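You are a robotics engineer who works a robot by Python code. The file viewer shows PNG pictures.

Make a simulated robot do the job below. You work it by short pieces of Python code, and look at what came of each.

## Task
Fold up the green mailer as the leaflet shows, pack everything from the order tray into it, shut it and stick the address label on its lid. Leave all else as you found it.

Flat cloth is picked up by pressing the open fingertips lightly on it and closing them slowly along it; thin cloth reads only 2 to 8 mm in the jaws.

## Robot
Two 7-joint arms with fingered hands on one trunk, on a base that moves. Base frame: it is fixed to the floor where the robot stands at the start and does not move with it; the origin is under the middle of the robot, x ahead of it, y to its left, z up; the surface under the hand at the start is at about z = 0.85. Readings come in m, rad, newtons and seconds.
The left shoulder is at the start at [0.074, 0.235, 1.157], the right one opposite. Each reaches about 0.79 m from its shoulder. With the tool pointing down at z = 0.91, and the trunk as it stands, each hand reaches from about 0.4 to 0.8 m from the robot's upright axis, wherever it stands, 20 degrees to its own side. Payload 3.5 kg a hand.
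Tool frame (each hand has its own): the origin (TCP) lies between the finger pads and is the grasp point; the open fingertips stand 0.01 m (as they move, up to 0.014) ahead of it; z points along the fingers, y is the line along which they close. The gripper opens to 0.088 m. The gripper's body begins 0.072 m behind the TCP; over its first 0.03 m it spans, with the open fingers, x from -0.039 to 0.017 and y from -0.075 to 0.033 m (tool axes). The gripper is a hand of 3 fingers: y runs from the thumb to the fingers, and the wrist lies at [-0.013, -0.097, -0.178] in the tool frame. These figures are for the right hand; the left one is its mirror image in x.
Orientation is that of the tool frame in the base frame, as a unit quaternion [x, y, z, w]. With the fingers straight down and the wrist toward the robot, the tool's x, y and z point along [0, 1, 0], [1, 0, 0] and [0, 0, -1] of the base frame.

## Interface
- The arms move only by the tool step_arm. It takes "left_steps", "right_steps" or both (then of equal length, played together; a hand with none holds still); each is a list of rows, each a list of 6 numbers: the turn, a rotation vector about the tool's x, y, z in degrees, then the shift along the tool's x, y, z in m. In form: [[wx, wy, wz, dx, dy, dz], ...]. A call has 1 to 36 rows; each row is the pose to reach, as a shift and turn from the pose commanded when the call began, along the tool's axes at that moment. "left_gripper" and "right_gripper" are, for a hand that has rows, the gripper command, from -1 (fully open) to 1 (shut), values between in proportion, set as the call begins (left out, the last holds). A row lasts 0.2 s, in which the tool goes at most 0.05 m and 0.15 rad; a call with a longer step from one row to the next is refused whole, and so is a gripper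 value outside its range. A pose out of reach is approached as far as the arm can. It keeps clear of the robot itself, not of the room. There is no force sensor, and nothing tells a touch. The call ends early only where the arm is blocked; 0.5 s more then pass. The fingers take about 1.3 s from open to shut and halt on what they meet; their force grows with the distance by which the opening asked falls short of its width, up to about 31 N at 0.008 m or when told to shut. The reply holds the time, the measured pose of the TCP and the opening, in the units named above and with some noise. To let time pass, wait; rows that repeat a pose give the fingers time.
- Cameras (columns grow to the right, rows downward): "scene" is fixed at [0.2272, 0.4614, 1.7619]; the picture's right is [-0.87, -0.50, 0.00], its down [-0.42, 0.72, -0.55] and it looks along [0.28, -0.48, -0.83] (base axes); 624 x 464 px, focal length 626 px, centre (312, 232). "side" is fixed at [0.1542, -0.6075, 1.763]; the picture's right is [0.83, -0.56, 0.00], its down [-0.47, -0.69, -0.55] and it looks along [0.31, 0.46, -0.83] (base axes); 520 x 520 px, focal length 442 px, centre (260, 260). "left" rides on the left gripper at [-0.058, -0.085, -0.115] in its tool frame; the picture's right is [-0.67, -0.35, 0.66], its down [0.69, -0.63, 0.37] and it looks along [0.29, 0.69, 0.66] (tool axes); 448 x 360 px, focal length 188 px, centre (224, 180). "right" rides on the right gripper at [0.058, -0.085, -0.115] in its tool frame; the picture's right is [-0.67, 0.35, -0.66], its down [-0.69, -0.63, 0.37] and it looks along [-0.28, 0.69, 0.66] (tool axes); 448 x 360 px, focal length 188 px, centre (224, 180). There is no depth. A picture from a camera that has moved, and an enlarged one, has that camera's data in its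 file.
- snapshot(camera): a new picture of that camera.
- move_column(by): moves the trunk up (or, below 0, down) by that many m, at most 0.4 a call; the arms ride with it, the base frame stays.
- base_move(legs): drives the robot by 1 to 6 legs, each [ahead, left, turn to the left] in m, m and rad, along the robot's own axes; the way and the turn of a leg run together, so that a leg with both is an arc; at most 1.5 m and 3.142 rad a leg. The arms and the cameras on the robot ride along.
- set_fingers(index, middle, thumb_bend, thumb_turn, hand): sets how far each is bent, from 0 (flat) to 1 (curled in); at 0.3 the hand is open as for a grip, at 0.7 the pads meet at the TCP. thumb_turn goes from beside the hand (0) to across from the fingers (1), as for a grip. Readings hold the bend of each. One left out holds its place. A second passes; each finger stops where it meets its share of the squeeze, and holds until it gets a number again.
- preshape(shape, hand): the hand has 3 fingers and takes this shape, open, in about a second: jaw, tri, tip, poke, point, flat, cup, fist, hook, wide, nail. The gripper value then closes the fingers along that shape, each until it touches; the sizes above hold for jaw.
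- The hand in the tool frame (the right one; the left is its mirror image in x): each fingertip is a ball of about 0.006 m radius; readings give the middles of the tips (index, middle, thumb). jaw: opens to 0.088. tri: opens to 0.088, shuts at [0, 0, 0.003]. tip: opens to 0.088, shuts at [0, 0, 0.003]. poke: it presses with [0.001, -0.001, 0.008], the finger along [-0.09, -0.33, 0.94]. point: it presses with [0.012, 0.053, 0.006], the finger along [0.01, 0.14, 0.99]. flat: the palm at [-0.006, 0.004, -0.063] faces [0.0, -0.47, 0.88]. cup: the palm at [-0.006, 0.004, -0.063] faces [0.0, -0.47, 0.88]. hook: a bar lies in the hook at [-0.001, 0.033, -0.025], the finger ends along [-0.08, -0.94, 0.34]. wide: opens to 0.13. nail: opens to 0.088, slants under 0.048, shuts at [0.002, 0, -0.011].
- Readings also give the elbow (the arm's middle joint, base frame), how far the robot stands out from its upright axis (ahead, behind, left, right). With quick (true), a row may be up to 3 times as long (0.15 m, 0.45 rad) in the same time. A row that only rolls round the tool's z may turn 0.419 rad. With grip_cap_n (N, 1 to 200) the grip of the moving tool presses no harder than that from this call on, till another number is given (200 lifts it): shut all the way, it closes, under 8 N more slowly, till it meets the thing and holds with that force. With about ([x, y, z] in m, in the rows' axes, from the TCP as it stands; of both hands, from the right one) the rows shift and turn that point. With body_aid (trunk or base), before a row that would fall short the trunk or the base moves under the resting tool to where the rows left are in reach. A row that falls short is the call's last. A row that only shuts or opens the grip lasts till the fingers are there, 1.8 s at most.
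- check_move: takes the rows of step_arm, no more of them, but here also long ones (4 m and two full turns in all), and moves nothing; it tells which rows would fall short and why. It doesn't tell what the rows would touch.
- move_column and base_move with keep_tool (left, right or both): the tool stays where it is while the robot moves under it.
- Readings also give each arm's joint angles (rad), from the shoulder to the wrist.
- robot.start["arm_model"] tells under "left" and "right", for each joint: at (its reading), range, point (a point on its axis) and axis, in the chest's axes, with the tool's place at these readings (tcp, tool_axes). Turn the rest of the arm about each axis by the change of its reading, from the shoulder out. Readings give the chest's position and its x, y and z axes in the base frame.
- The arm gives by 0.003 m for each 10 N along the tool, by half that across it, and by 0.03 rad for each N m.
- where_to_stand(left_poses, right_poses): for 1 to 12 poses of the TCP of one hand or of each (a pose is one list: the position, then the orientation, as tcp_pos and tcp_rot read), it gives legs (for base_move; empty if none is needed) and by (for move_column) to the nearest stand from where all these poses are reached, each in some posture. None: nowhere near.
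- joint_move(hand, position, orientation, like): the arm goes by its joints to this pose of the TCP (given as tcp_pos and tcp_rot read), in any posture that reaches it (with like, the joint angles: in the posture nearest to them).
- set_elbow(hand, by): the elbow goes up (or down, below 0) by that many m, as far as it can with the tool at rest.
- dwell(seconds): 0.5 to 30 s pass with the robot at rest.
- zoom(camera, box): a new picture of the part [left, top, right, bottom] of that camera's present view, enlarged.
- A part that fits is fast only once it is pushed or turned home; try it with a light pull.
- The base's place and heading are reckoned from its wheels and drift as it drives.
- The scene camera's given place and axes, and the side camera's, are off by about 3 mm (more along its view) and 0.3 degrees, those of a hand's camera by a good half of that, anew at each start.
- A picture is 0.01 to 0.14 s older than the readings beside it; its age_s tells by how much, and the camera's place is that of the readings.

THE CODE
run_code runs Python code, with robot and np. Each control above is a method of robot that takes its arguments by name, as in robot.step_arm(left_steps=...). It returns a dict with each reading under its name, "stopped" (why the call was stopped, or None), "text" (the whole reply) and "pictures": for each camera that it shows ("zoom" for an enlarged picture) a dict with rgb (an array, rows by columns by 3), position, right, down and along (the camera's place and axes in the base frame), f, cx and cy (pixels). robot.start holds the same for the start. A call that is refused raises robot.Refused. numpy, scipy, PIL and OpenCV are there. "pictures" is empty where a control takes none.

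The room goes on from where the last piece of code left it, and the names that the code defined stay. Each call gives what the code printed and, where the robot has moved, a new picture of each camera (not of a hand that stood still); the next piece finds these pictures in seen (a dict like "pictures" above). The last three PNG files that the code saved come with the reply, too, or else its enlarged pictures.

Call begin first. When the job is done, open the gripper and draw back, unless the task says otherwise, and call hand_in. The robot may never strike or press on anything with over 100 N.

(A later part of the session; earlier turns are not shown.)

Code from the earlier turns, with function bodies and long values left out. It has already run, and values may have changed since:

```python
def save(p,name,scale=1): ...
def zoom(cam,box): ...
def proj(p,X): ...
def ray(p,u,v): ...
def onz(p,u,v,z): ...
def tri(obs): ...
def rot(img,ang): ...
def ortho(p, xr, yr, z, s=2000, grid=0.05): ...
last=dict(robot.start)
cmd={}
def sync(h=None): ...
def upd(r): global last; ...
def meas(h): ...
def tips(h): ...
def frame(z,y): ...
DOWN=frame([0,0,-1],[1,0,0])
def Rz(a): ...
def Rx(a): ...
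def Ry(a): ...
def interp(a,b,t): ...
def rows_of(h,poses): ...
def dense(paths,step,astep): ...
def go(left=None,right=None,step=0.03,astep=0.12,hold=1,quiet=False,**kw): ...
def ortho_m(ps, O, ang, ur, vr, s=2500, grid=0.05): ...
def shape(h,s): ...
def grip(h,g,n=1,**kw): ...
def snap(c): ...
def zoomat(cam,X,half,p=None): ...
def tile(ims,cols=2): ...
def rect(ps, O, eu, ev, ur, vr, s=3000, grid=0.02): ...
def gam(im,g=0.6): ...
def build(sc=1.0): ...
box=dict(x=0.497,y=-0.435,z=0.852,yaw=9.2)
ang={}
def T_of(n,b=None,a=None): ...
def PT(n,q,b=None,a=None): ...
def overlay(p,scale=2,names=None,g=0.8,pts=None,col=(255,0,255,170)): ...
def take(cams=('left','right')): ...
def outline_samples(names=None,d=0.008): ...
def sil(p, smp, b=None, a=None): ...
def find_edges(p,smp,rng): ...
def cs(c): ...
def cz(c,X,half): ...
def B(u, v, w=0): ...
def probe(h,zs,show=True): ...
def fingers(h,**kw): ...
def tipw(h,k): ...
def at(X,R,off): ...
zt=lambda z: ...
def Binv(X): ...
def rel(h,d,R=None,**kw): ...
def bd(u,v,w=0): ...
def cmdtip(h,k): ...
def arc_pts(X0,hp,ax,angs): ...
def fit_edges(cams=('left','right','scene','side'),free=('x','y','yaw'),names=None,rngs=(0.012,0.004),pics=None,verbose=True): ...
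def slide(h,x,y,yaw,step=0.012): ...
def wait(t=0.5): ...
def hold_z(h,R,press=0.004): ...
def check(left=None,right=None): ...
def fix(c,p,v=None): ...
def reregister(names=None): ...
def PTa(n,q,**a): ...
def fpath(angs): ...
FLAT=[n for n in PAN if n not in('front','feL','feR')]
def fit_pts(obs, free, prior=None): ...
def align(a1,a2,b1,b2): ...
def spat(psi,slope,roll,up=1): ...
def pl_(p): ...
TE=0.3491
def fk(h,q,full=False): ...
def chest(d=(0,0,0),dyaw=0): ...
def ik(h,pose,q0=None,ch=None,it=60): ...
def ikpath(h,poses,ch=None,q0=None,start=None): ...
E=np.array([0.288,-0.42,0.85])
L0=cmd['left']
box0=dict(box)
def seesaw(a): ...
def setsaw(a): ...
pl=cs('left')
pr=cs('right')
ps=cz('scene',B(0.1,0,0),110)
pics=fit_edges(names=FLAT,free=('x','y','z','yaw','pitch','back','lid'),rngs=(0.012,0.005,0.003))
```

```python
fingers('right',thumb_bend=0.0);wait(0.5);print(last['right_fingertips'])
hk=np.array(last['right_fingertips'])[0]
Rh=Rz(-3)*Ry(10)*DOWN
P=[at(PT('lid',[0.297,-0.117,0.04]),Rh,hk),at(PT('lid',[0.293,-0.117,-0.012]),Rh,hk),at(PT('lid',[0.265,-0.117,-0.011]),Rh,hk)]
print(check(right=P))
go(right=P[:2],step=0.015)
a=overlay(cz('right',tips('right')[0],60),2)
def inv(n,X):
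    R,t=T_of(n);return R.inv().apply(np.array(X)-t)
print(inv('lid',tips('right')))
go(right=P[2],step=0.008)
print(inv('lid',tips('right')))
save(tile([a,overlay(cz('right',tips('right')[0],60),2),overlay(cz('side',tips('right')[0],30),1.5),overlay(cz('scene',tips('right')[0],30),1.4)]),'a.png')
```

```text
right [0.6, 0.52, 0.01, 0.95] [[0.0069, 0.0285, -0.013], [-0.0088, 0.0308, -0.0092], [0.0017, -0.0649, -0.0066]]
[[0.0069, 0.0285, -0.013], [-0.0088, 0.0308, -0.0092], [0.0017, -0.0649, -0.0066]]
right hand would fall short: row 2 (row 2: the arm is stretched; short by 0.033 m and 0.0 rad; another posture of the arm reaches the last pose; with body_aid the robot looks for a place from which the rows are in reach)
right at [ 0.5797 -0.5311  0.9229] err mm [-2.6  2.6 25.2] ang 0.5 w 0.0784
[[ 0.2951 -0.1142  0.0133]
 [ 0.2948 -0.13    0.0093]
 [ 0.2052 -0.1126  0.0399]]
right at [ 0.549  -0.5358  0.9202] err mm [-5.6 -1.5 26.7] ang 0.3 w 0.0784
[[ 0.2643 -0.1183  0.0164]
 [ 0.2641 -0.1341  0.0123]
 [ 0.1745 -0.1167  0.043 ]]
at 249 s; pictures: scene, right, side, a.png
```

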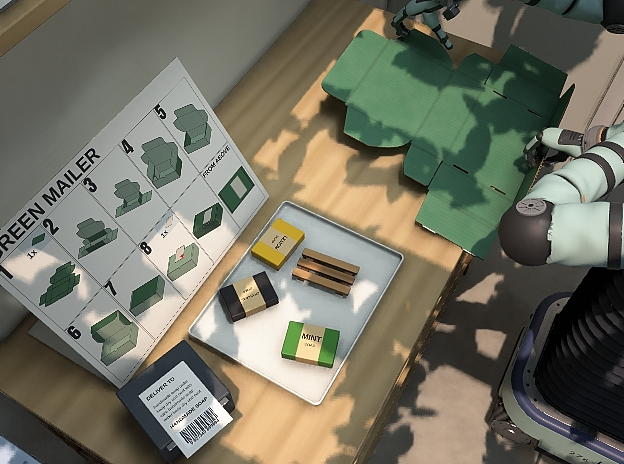

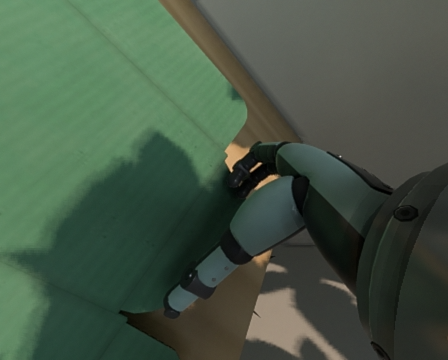

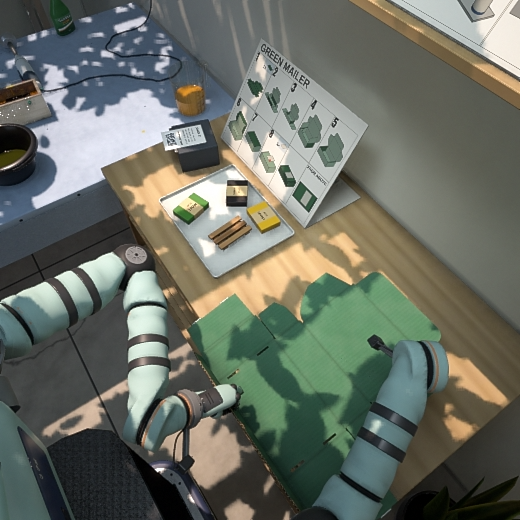

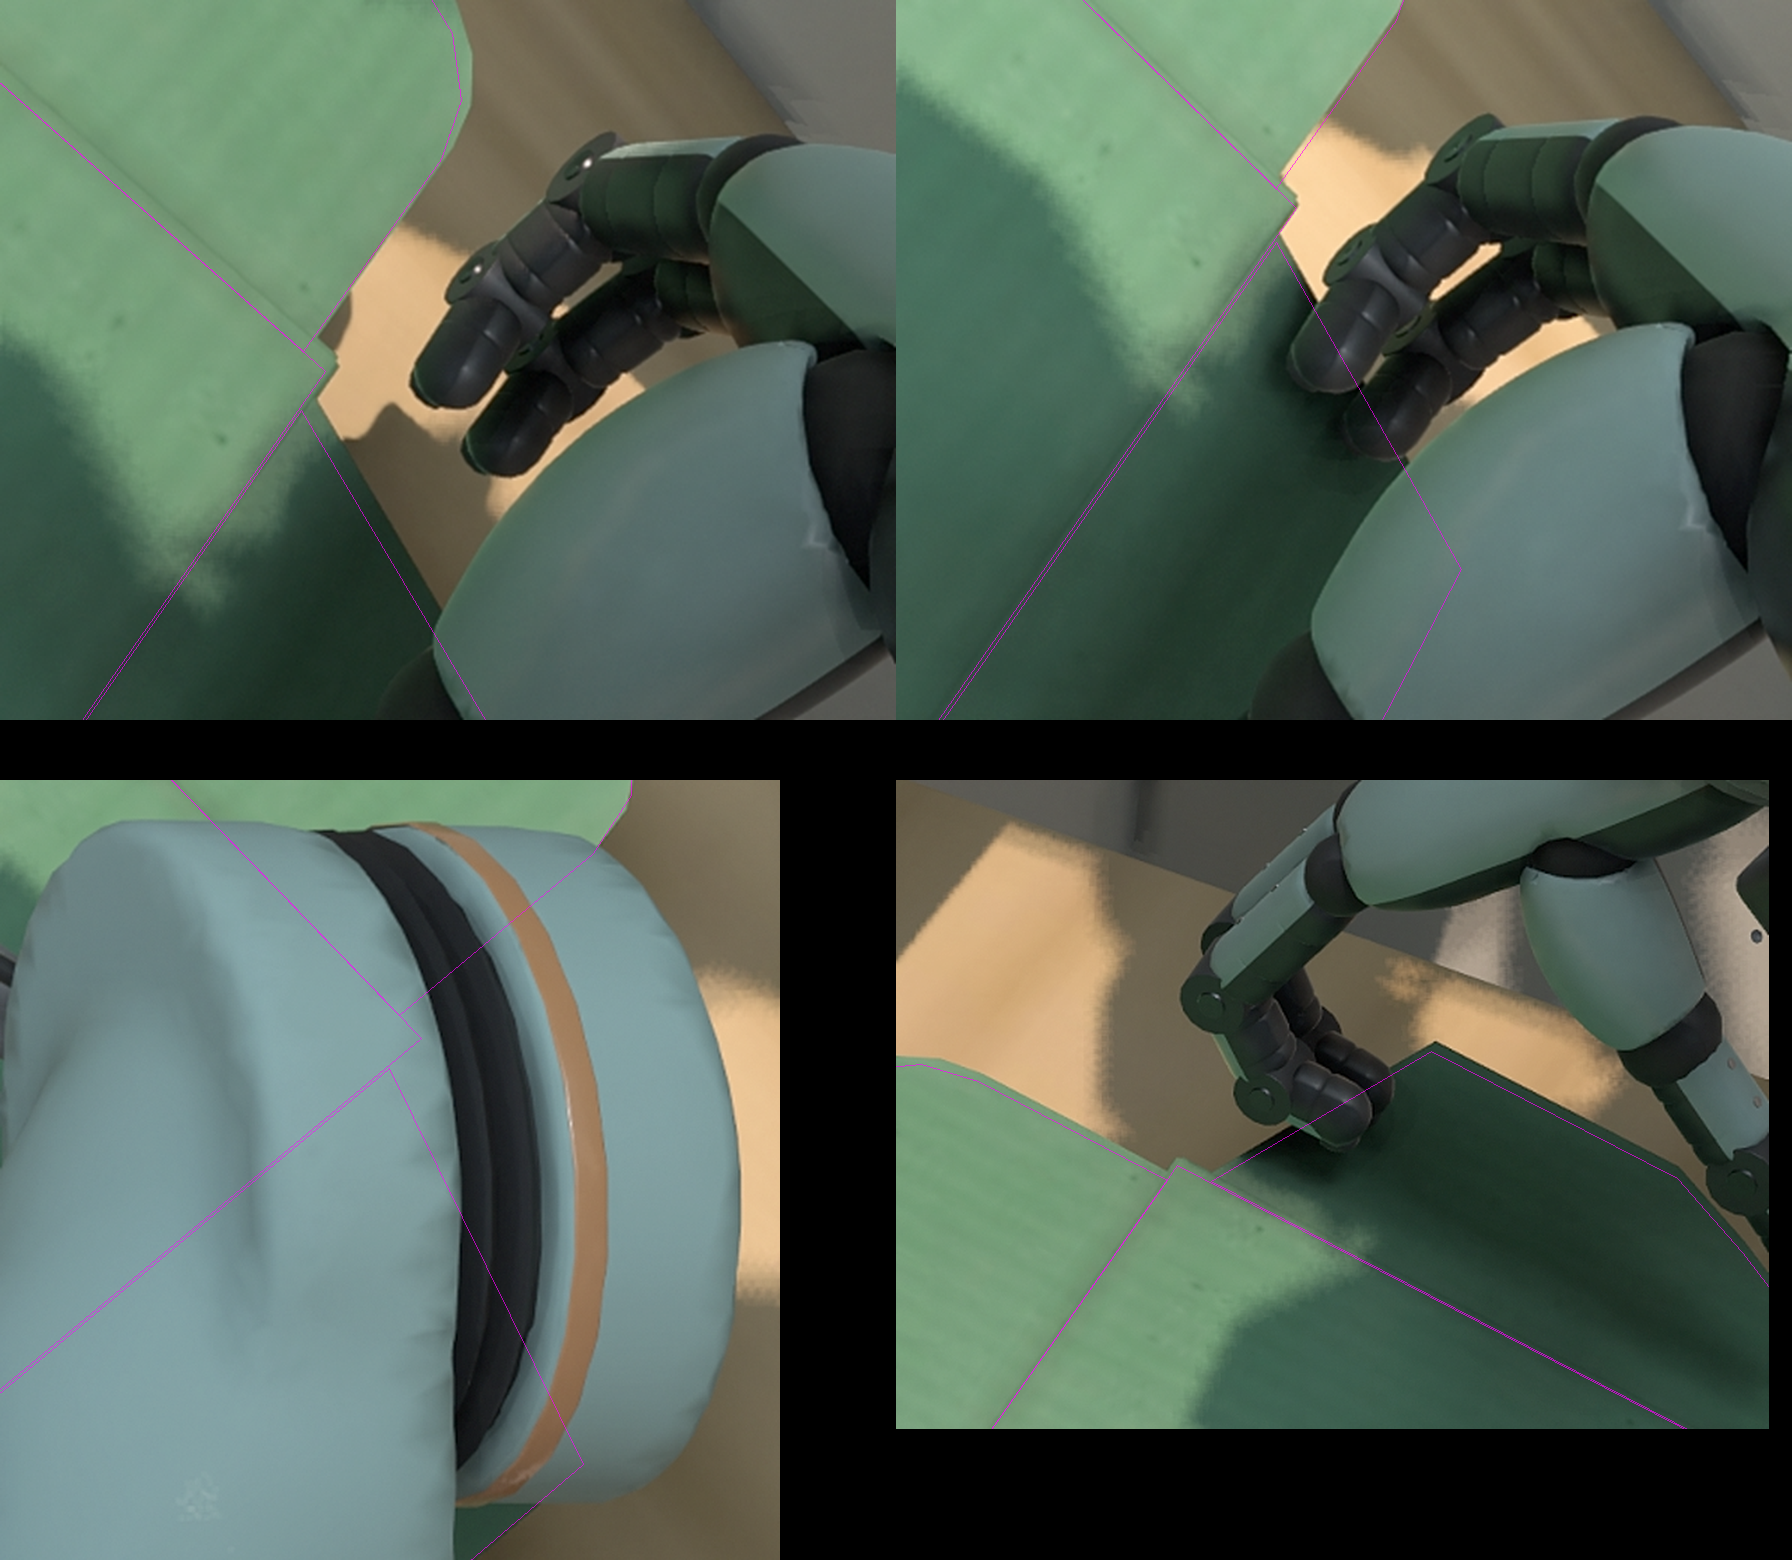

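```python
print(last['text'][:400])
def go(left=None,right=None,step=0.03,astep=0.12,hold=1,quiet=False,safe=True,**kw):
    paths={h:(v if isinstance(v,list) else [v]) for h,v in (('left',left),('right',right)) if v is not None}
    out=dense(paths,step,astep)
    for h in out: out[h]+=[out[h][-1]]*hold
    n=len(next(iter(out.values())))
    if safe:
        idx=sorted(set(np.linspace(0,n-1,min(n,30)).round().astype(int)))
        t=robot.check_move(**{h+'_steps':rows_of(h,[out[h][i] for i in idx]) for h in out})['text']
        if 'every row is in reach' not in t or 'fall short' in t: raise RuntimeError('not moved; of %d rows: '%len(idx)+t.split('fingertips at')[0])
    for i in range(0,n,36):
        args={h+'_steps':rows_of(h,out[h][i:i+36]) for h in out}
        r=upd(robot.step_arm(**args,**kw))
        head=r['text'].split('time:')[0].strip()
        if r.get('stopped') or 'short' in head:
            for h in out: sync(h)
            raise RuntimeError('ended early: '+str(r.get('stopped'))+' '+head)
        if head: print('NOTE',head)
        for h in out: cmd[h]=out[h][i:i+36][-1]
    if not quiet:
        for h in out:
            p,R=meas(h);print(h,'at',p,'err mm',np.round((p-cmd[h][0])*1000,1),'ang %.1f'%np.degrees((R*cmd[h][1].inv()).magnitude()),'w',last[h+'_grip_width'])
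    return True
wait(0.5);sync('right')
Rh=Rz(-3)*Ry(2)*DOWN
go(right=at(PT('lid',[0.300,-0.119,0.035]),Rh,hk))
bp=dict(box)
go(left=[seesaw(a) for a in (15.5,17)],step=0.003,astep=0.03)
c=E+Ry(-3).apply(np.array([box['x'],box['y'],box['z']])-E);box.update(x=c[0],z=c[2],pitch=box['pitch']-3)
pics=fit_edges(names=FLAT,free=('x','y','z','yaw','pitch','back'),rngs=(0.008,0.003))
P=[at(PT('lid',[0.295,-0.117,-0.012]),Rh,hk),at(PT('lid',[0.265,-0.117,-0.011]),Rh,hk)]
print(check(right=P))
```

```text
time: 249.1
left_tcp_pos: [0.2401, -0.3752, 0.8864]
left_tcp_rot: [0.702, 0.702, 0.084, 0.086]
left_grip_width: 0.0
left_shape: jaw
left_bend: [0.7, 0.72, 0.66, 1.0]
left_fingertips: [[-0.0049, 0.0008, 0.0031], [0.008, 0.0011, 0.0005], [-0.0007, -0.0087, 0.0025]]
left_joint angles: [1.3, 0.574, -1.484, 2.325, 1.216, -2.417, 2.801]
left_elbow: [0.198, -0.0906, 1.0595]
right_tcp_pos: [0.549, -0.5358
right at [ 0.5811 -0.5342  0.9423] err mm [-0.8  1.6  1.2] ang 0.3 w 0.0784
left at [ 0.2383 -0.3754  0.8841] err mm [-0.3 -0.4  0.6] ang 0.1 w 0.0001
{'x': 0.3202, 'y': -0.4183, 'z': 0.8597, 'yaw': 1.1313, 'pitch': -17.5914} {'front': 93.0, 'back': -2.7, 'lid': -0.8} med 0.46 [13, 15, 51, 64]
every row is in reach
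at 251 s; pictures: scene, right, left, side
```

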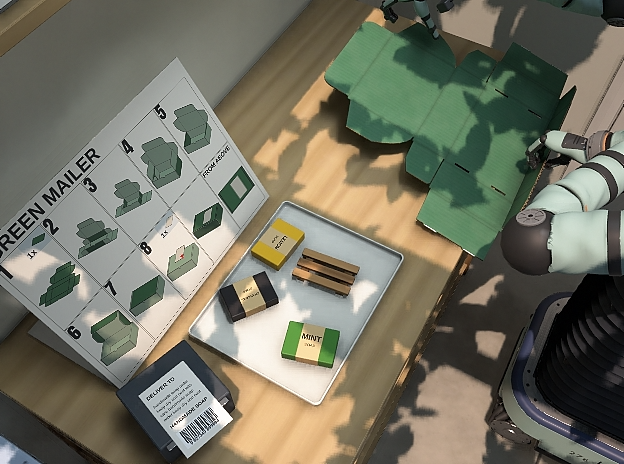

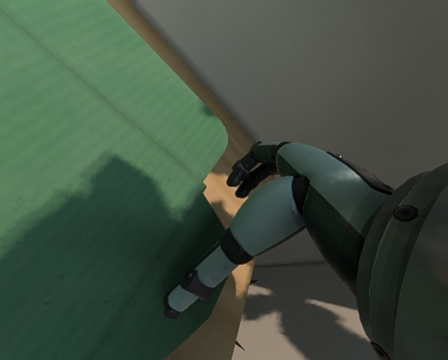

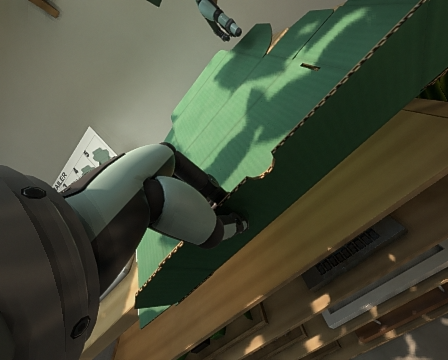

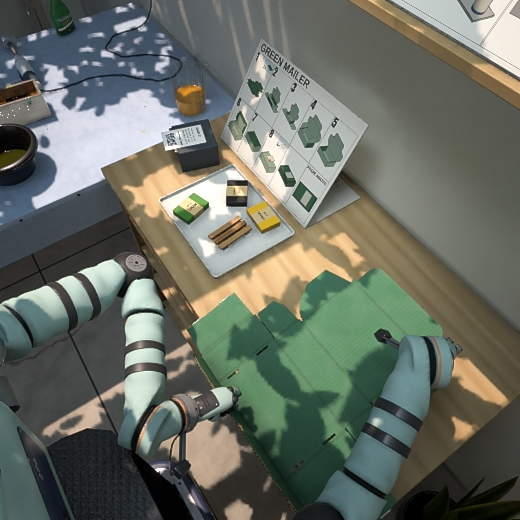

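```python
go(right=P[0],step=0.012)
print(inv('lid',tips('right')));print(last['text'][-300:])
if inv('lid',tips('right'))[0,2]<-0.008:
    go(right=P[1],step=0.008)
    print(inv('lid',tips('right')))
save(tile([overlay(cz('right',tips('right')[0],60),2),overlay(cz('scene',tips('right')[0],30),1.4)]),'a.png')
```

```text
right at [ 0.5821 -0.5354  0.914 ] err mm [ 1.3 -0.4  0.7] ang 0.3 w 0.0785
[[ 0.2964 -0.1174 -0.0115]
 [ 0.2965 -0.1332 -0.0155]
 [ 0.2047 -0.1161  0.008 ]]
he tool's z of: [0.524, -0.524]
trunk travel left (down, up): [-0.226, 0.229]
robot x, y, heading: [-0.1473, -0.407, 0.016]
stands out: [0.793, 0.261, 0.378, 0.309]
chest position: [-0.1314, -0.4073, 1.1499]
chest axes: [[0.9898, 0.0136, -0.1418], [-0.0137, 0.9999, 0.0003], [0.1417, 0.0016, 0.9899]]
right at [ 0.5526 -0.5343  0.9059] err mm [ 1.1  1.2 -1. ] ang 0.3 w 0.079
[[ 0.2659 -0.1157 -0.0121]
 [ 0.266  -0.1315 -0.0162]
 [ 0.1741 -0.1144  0.0073]]
at 253 s; pictures: scene, right, side, a.png
```

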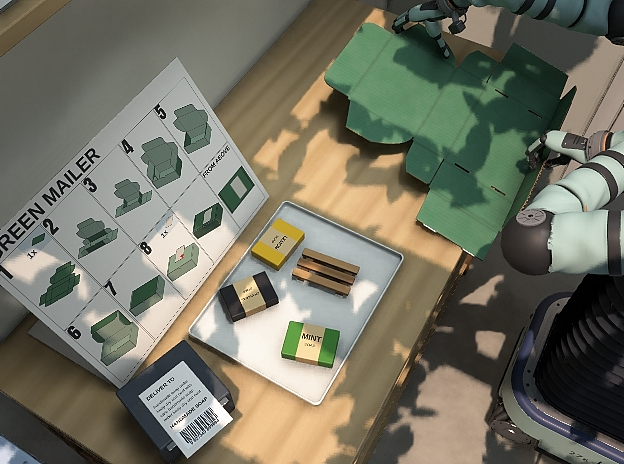

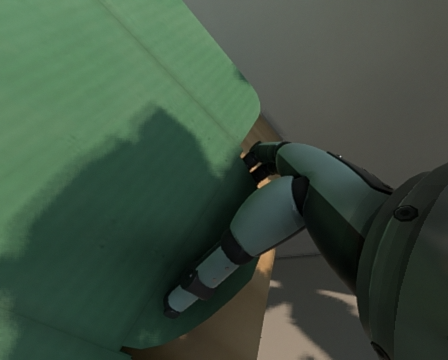

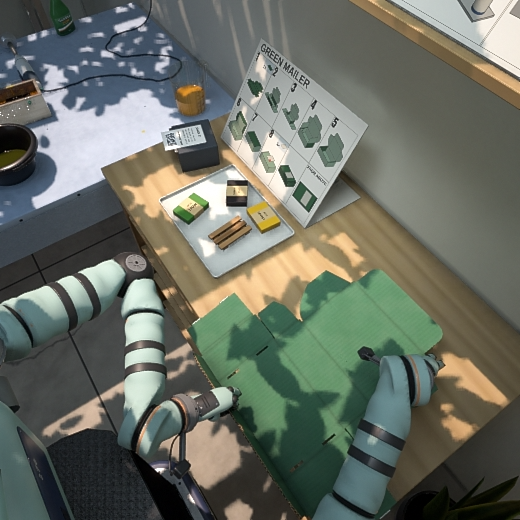

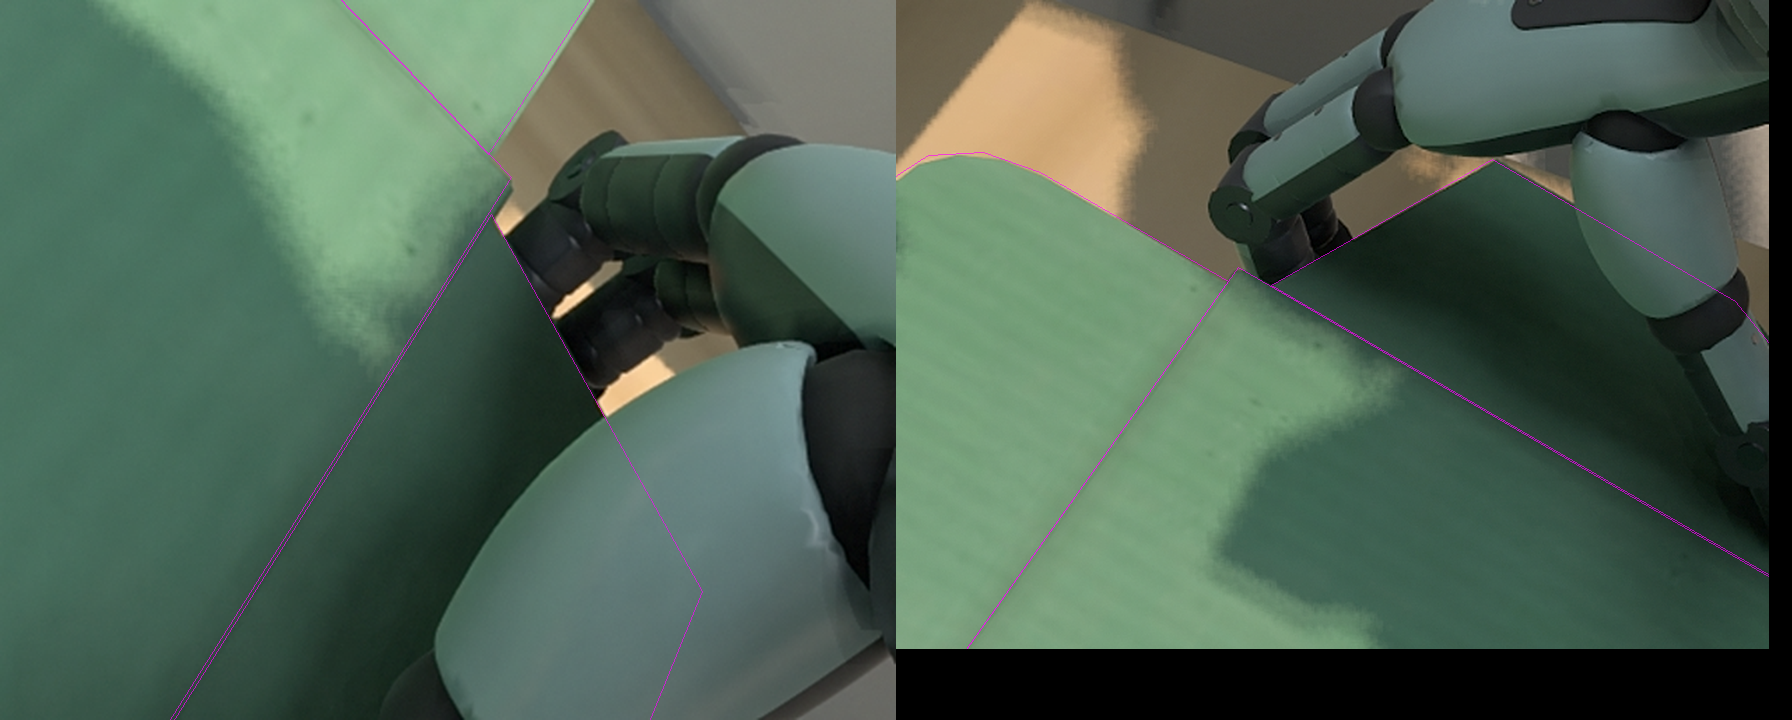

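```python
print(last['text'])
go(right=at(PT('lid',[0.263,-0.116,-0.007]),Rh,hk),step=0.003)
grip('left',0.1,grip_cap_n=200)
go(left=(cmd['left'][0]+cmd['left'][1].apply([0,0,-0.05]),None),step=0.012)
Rl=Ry(-8)*Rz(-80)*DOWN
go(left=[([0.27,-0.37,0.975],Rz(-20)*DOWN),([0.345,-0.395,0.94],Rl)])
shape('left','wide');wait(1)
pics=fit_edges(names=FLAT,free=('x','y','z','yaw','pitch','back'),rngs=(0.012,0.005,0.003))
print(inv('lid',tips('right')))
save(tile([overlay(pics[0],2),overlay(pics[1],2)]),'a.png')
```

```text
time: 253.5
left_tcp_pos: [0.2383, -0.3752, 0.884]
left_tcp_rot: [0.7, 0.699, 0.104, 0.105]
left_grip_width: 0.0006
left_shape: jaw
left_bend: [0.71, 0.72, 0.67, 1.0]
left_fingertips: [[-0.0019, 0.0013, 0.0035], [0.008, 0.0011, 0.0005], [-0.0007, -0.0087, 0.0025]]
left_joint angles: [1.234, 0.552, -1.489, 2.328, 1.155, -2.505, 2.82]
left_elbow: [0.1898, -0.0942, 1.0359]
right_tcp_pos: [0.5526, -0.5343, 0.9059]
right_tcp_rot: [0.724, 0.689, -0.01, -0.012]
right_grip_width: 0.079
right_shape: fingers
right_bend: [0.59, 0.52, 0.0, 0.95]
right_fingertips: [[0.0069, 0.0285, -0.013], [-0.0088, 0.0308, -0.0092], [0.0017, -0.0649, -0.0066]]
right_joint angles: [1.182, 0.307, -0.358, 1.0, 0.801, -1.593, 0.998]
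right_elbow: [0.2002, -0.6583, 1.0297]
right joints allow a turn about the tool's z of: [0.698, -0.873]
trunk travel left (down, up): [-0.226, 0.229]
robot x, y, heading: [-0.1473, -0.407, 0.016]
stands out: [0.764, 0.261, 0.378, 0.33]
chest position: [-0.1314, -0.4072, 1.1499]
chest axes: [[0.9898, 0.0135, -0.1417], [-0.0137, 0.9999, 0.0002], [0.1417, 0.0017, 0.9899]]
right at [ 0.5495 -0.5337  0.9107] err mm [1.  0.9 0.4] ang 0.4 w 0.0791
left grip 0.1 [0.52, 0.52, 0.53, 1.0] [[-0.0057, 0.0258, 0.0031], [0.0094, 0.0263, 0.0037], [0.0, -0.0268, 0.0035]] 0.0395
left at [ 0.2229 -0.3762  0.9313] err mm [-1.1 -1.2  0. ] ang 0.2 w 0.0395
left at [ 0.3457 -0.3959  0.9398] err mm [ 0.7 -0.9 -0.2] ang 0.2 w 0.0395
left wide [0.14, 0.17, 0.0, 1.0] [[-0.0048, 0.0692, -0.0126], [0.0105, 0.069, -0.0095], [-0.0002, -0.0703, -0.0117]] 0.1273
{'x': 0.314, 'y': -0.4164, 'z': 0.8594, 'yaw': 0.8289, 'pitch': -15.4695} {'front': 93.0, 'back': -0.3, 'lid': -0.8} med 0.68 [14, 7, 50, 47]
[[ 0.2709 -0.1158 -0.0071]
 [ 0.2711 -0.1316 -0.0112]
 [ 0.1781 -0.1148  0.0129]]
at 264 s; pictures: scene, right, left, side, a.png
```

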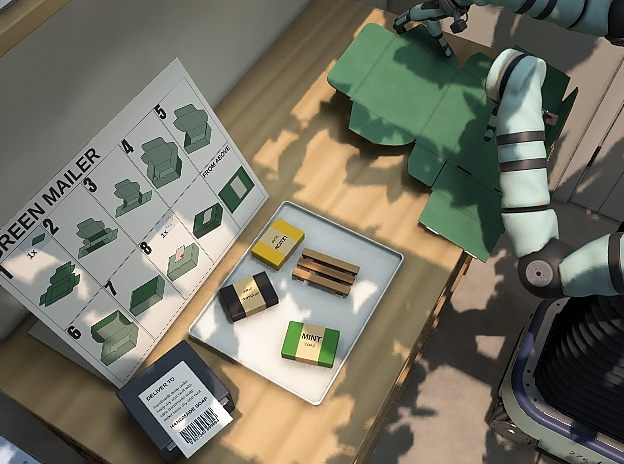

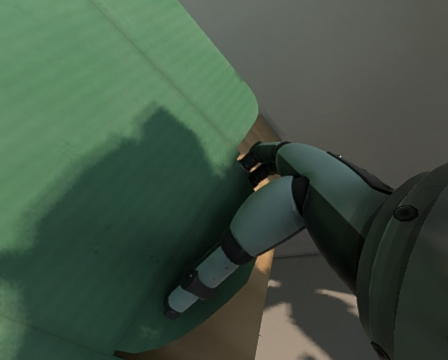

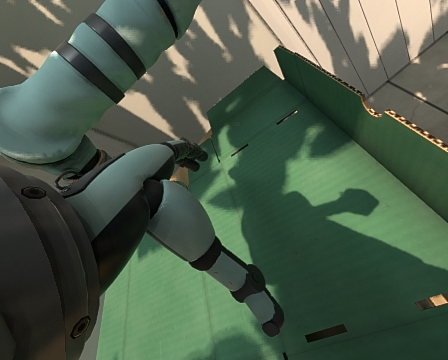

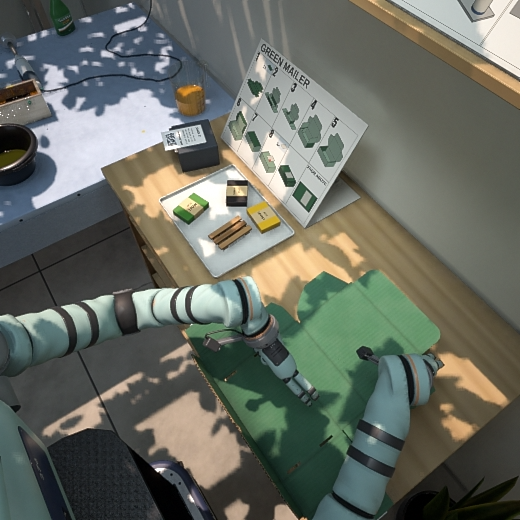

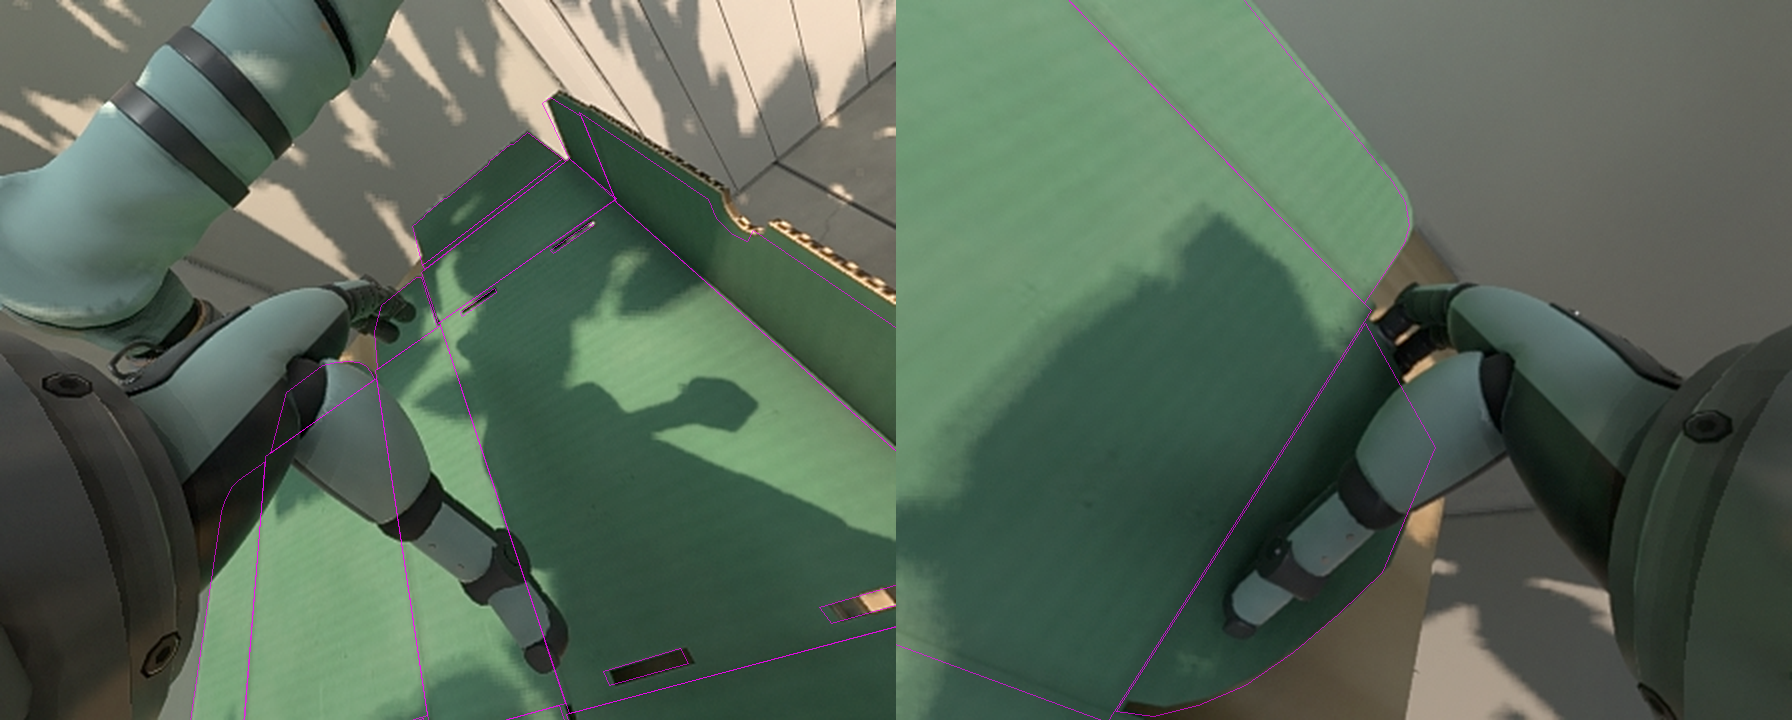

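```python
tl=np.array(last['left_fingertips'])
Rl=Ry(-6)*Rz(-84)*DOWN
zl=hold_z('left',Rl,0.006)
print(zl,Rl.apply(tl))
go(left=([0.342,-0.405,zl+0.025],Rl),step=0.012)
box.update(x=0.3155,z=0.8515,pitch=0,yaw=0.8);ang.update(back=12,lid=7)
def hookpose(b,l,R,q=(0.263,-0.116,-0.0075)): return at(PTa('lid',q,back=b,lid=l),R,hk)
print(cmd['right'][0],hookpose(12,7,Rh)[0])
go(left=([0.343,-0.405,zl],Rl),right=hookpose(12,7,Rh),step=0.004)
pics=fit_edges(names=FLAT,free=('x','y','yaw','back','lid'),rngs=(0.012,0.005,0.003))
print(inv('lid',tips('right')),Binv(tips('left')))
save(tile([overlay(pics[0],2),overlay(pics[1],2)]),'a.png')
```

```text
0.8411916749926862 [[ 0.0014 -0.0697  0.0118]
 [ 0.0151 -0.0682  0.0121]
 [-0.0086  0.071   0.0119]]
left at [ 0.3401 -0.4058  0.8669] err mm [-1.9 -0.8  0.7] ang 0.4 w 0.1302
[ 0.5485 -0.5346  0.9103] [ 0.5452 -0.5342  0.8859]
left at [ 0.3427 -0.4055  0.8456] err mm [-0.3 -0.5  4.4] ang 0.5 w 0.1302
right at [ 0.5454 -0.5328  0.8848] err mm [ 0.2  1.4 -1.1] ang 0.2 w 0.0794
{'x': 0.312, 'y': -0.4166, 'z': 0.8515, 'yaw': 0.8307, 'pitch': 0.0} {'front': 93.0, 'back': 11.2, 'lid': 7.1} med 0.28 [6, 5, 64, 55]
[[ 0.267  -0.1146 -0.0061]
 [ 0.2662 -0.1305 -0.0112]
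 [ 0.1756 -0.1131  0.0193]] [[ 0.0313 -0.0591  0.0061]
 [ 0.0452 -0.0598  0.0076]
 [ 0.0232  0.0818  0.0057]]
at 267 s; pictures: scene, right, left, side, a.png
```

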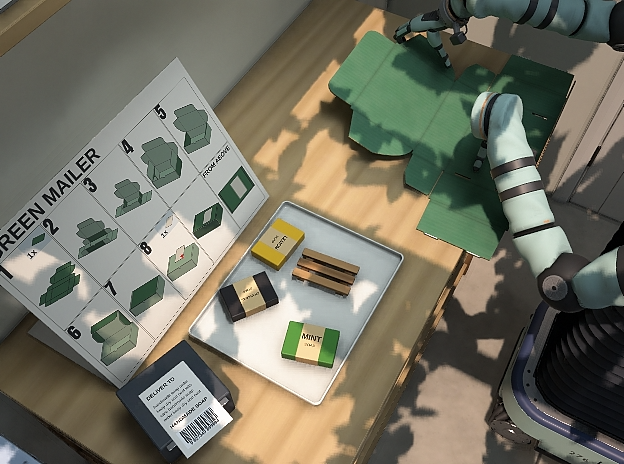

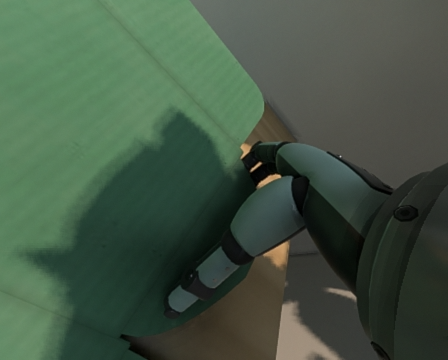

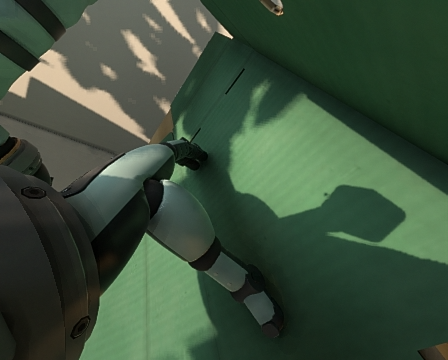

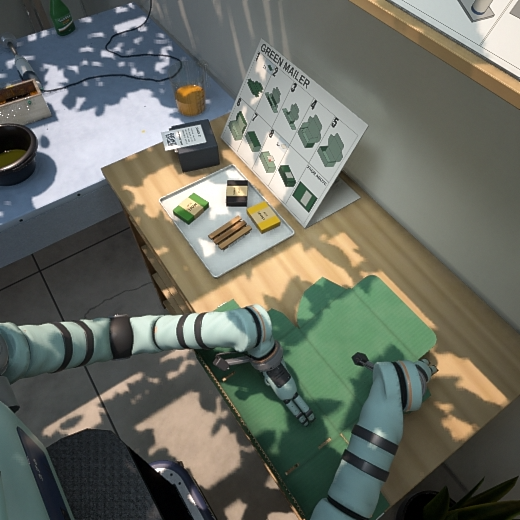

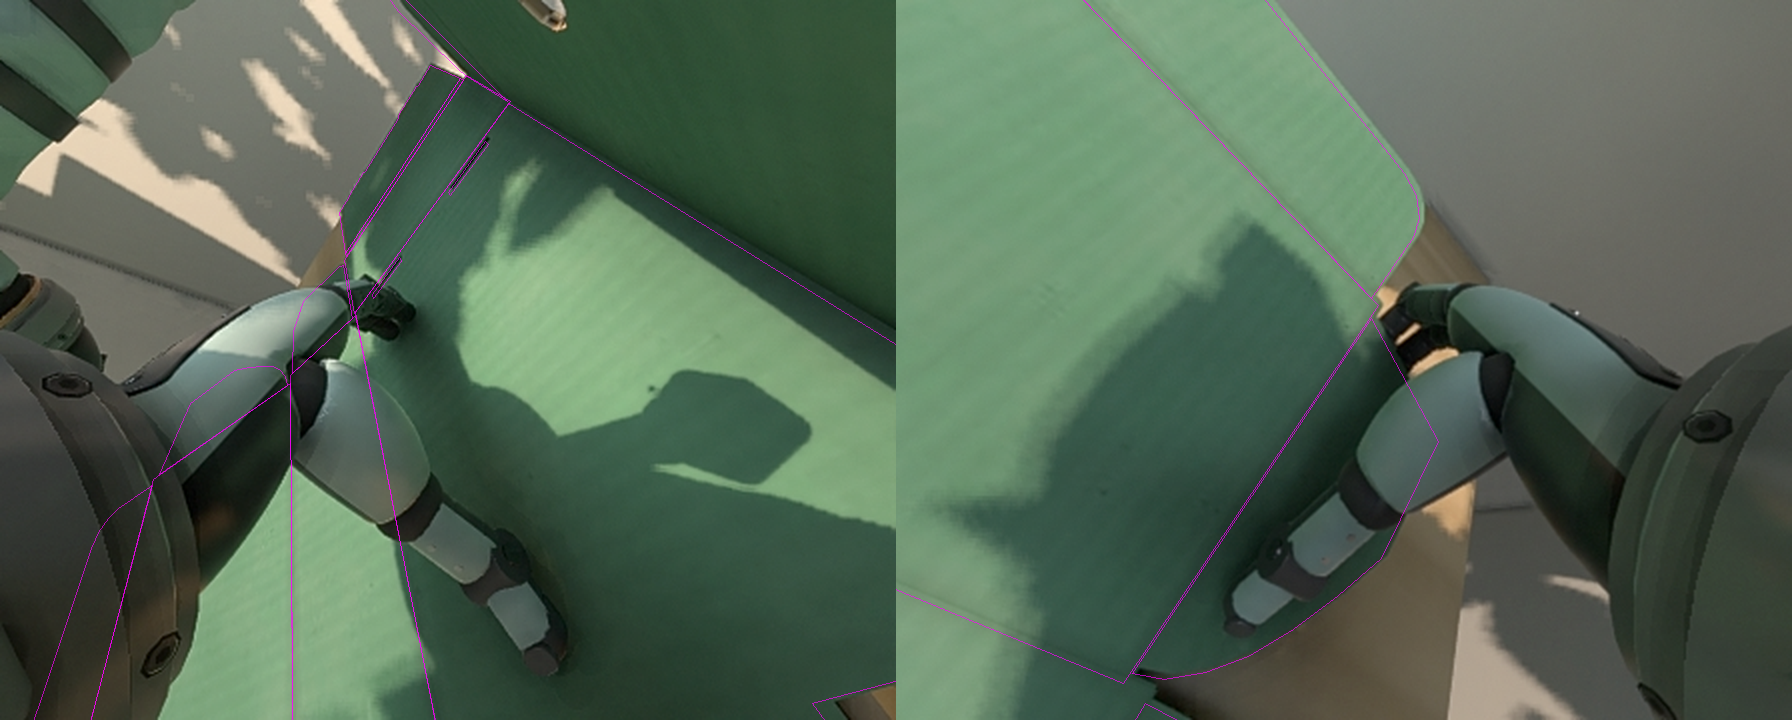

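```python
rel('left',[0,0,-0.002],quiet=True)
def lidof(b): return min(0.63*b,20)
go(right=[hookpose(b,lidof(b),Rz(-3)*Ry(np.interp(b,[12,45],[2,-5]))*DOWN,(np.interp(b,[12,40],[0.263,0.258]),-0.117,-0.0075)) for b in range(12,46,3)],step=0.01)
ang.update(back=45,lid=20)
pl=cs('left');pr=cs('right');ps=cz('scene',B(0.1,0,0.08),120);pd=cz('side',B(0.1,0,0.08),120)
print(inv('lid',tips('right')),Binv(tips('left')))
save(tile([overlay(pl,2),overlay(pr,2),overlay(ps,1.4),overlay(pd,1.4)]),'a.png')
```

```text
right at [ 0.4644 -0.5357  0.9854] err mm [ 0.3  0.7 -0.7] ang 0.4 w 0.0799
[[ 0.2576 -0.1166 -0.0086]
 [ 0.255  -0.1322 -0.0109]
 [ 0.2045 -0.1144  0.0702]] [[ 0.0306 -0.0596  0.0069]
 [ 0.0456 -0.0591  0.007 ]
 [ 0.0233  0.0811  0.0055]]
at 273 s; pictures: scene, right, side, a.png
```

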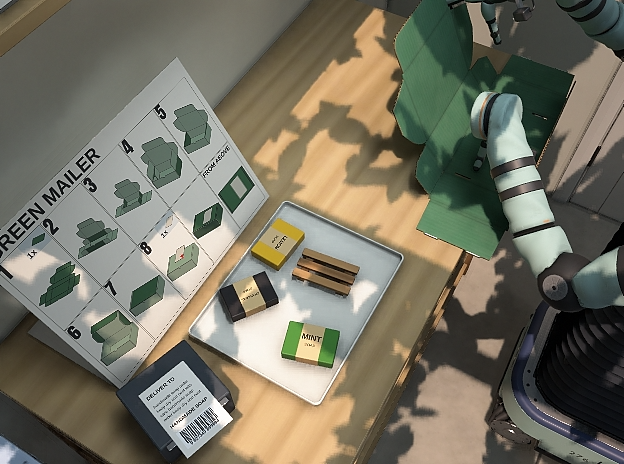

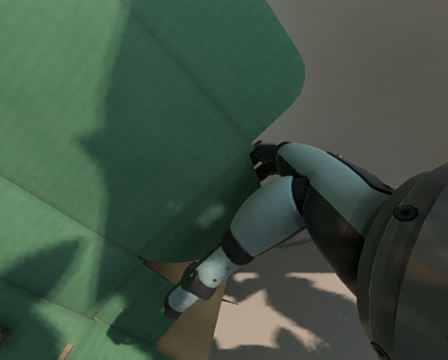

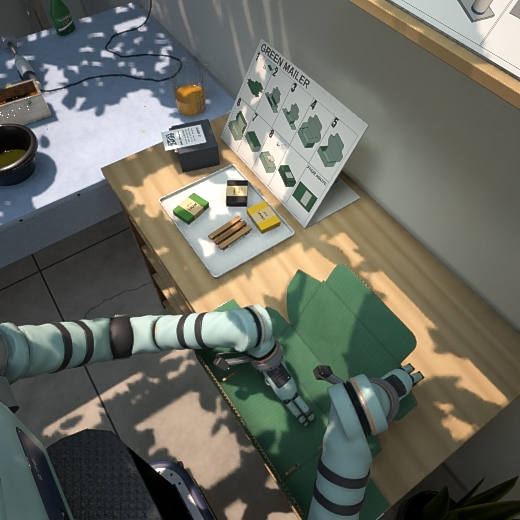

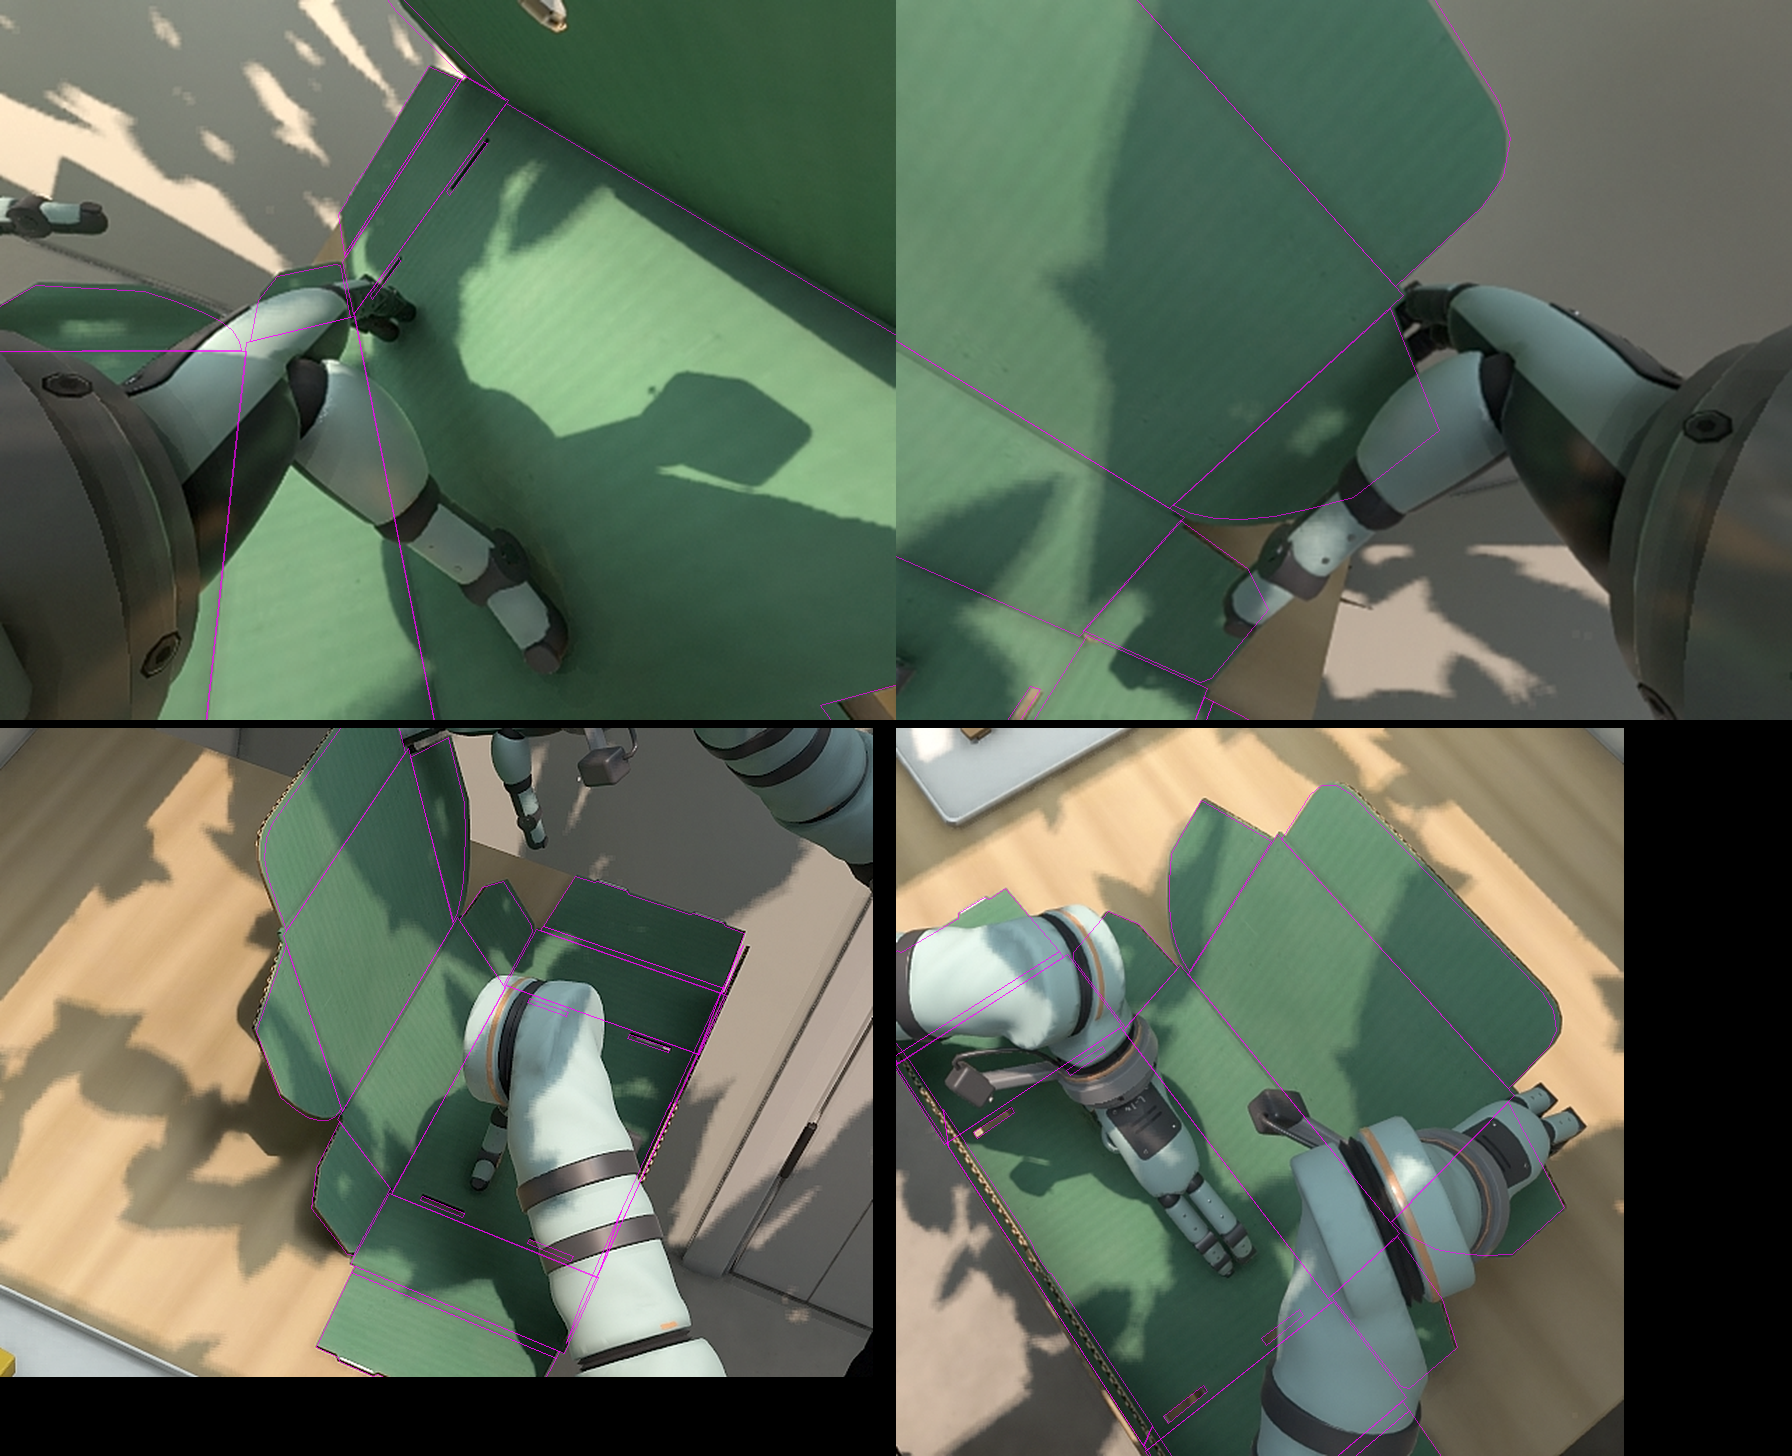

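```python
def hp2(b,l=20): return hookpose(b,l,Rz(-3)*Ry(-5)*DOWN,(0.258,-0.119,-0.0075))
go(right=[hp2(b) for b in range(48,81,4)],step=0.012);wait(1)
ang.update(back=80,lid=20)
pr=cs('right');pd=cz('side',B(0.1,0,0.08),120);a=overlay(pr,2);b=overlay(pd,1.4)
go(right=[hp2(80-31*t,20-20*t) for t in np.linspace(0,1,8)]+[hp2(44,0)],step=0.015)
ang.update(back=48,lid=0)
pr=cs('right');pd=cz('side',B(0.1,0,0.08),120)
save(tile([a,b,overlay(pr,2),overlay(pd,1.4)]),'a.png')
```

```text
right at [ 0.3588 -0.5386  1.0168] err mm [-0.4  1.4 -1.9] ang 0.4 w 0.0797
right at [ 0.4983 -0.5359  0.9575] err mm [ 0.7  2.1 -1.1] ang 0.5 w 0.079
at 282 s; pictures: scene, right, side, a.png
```

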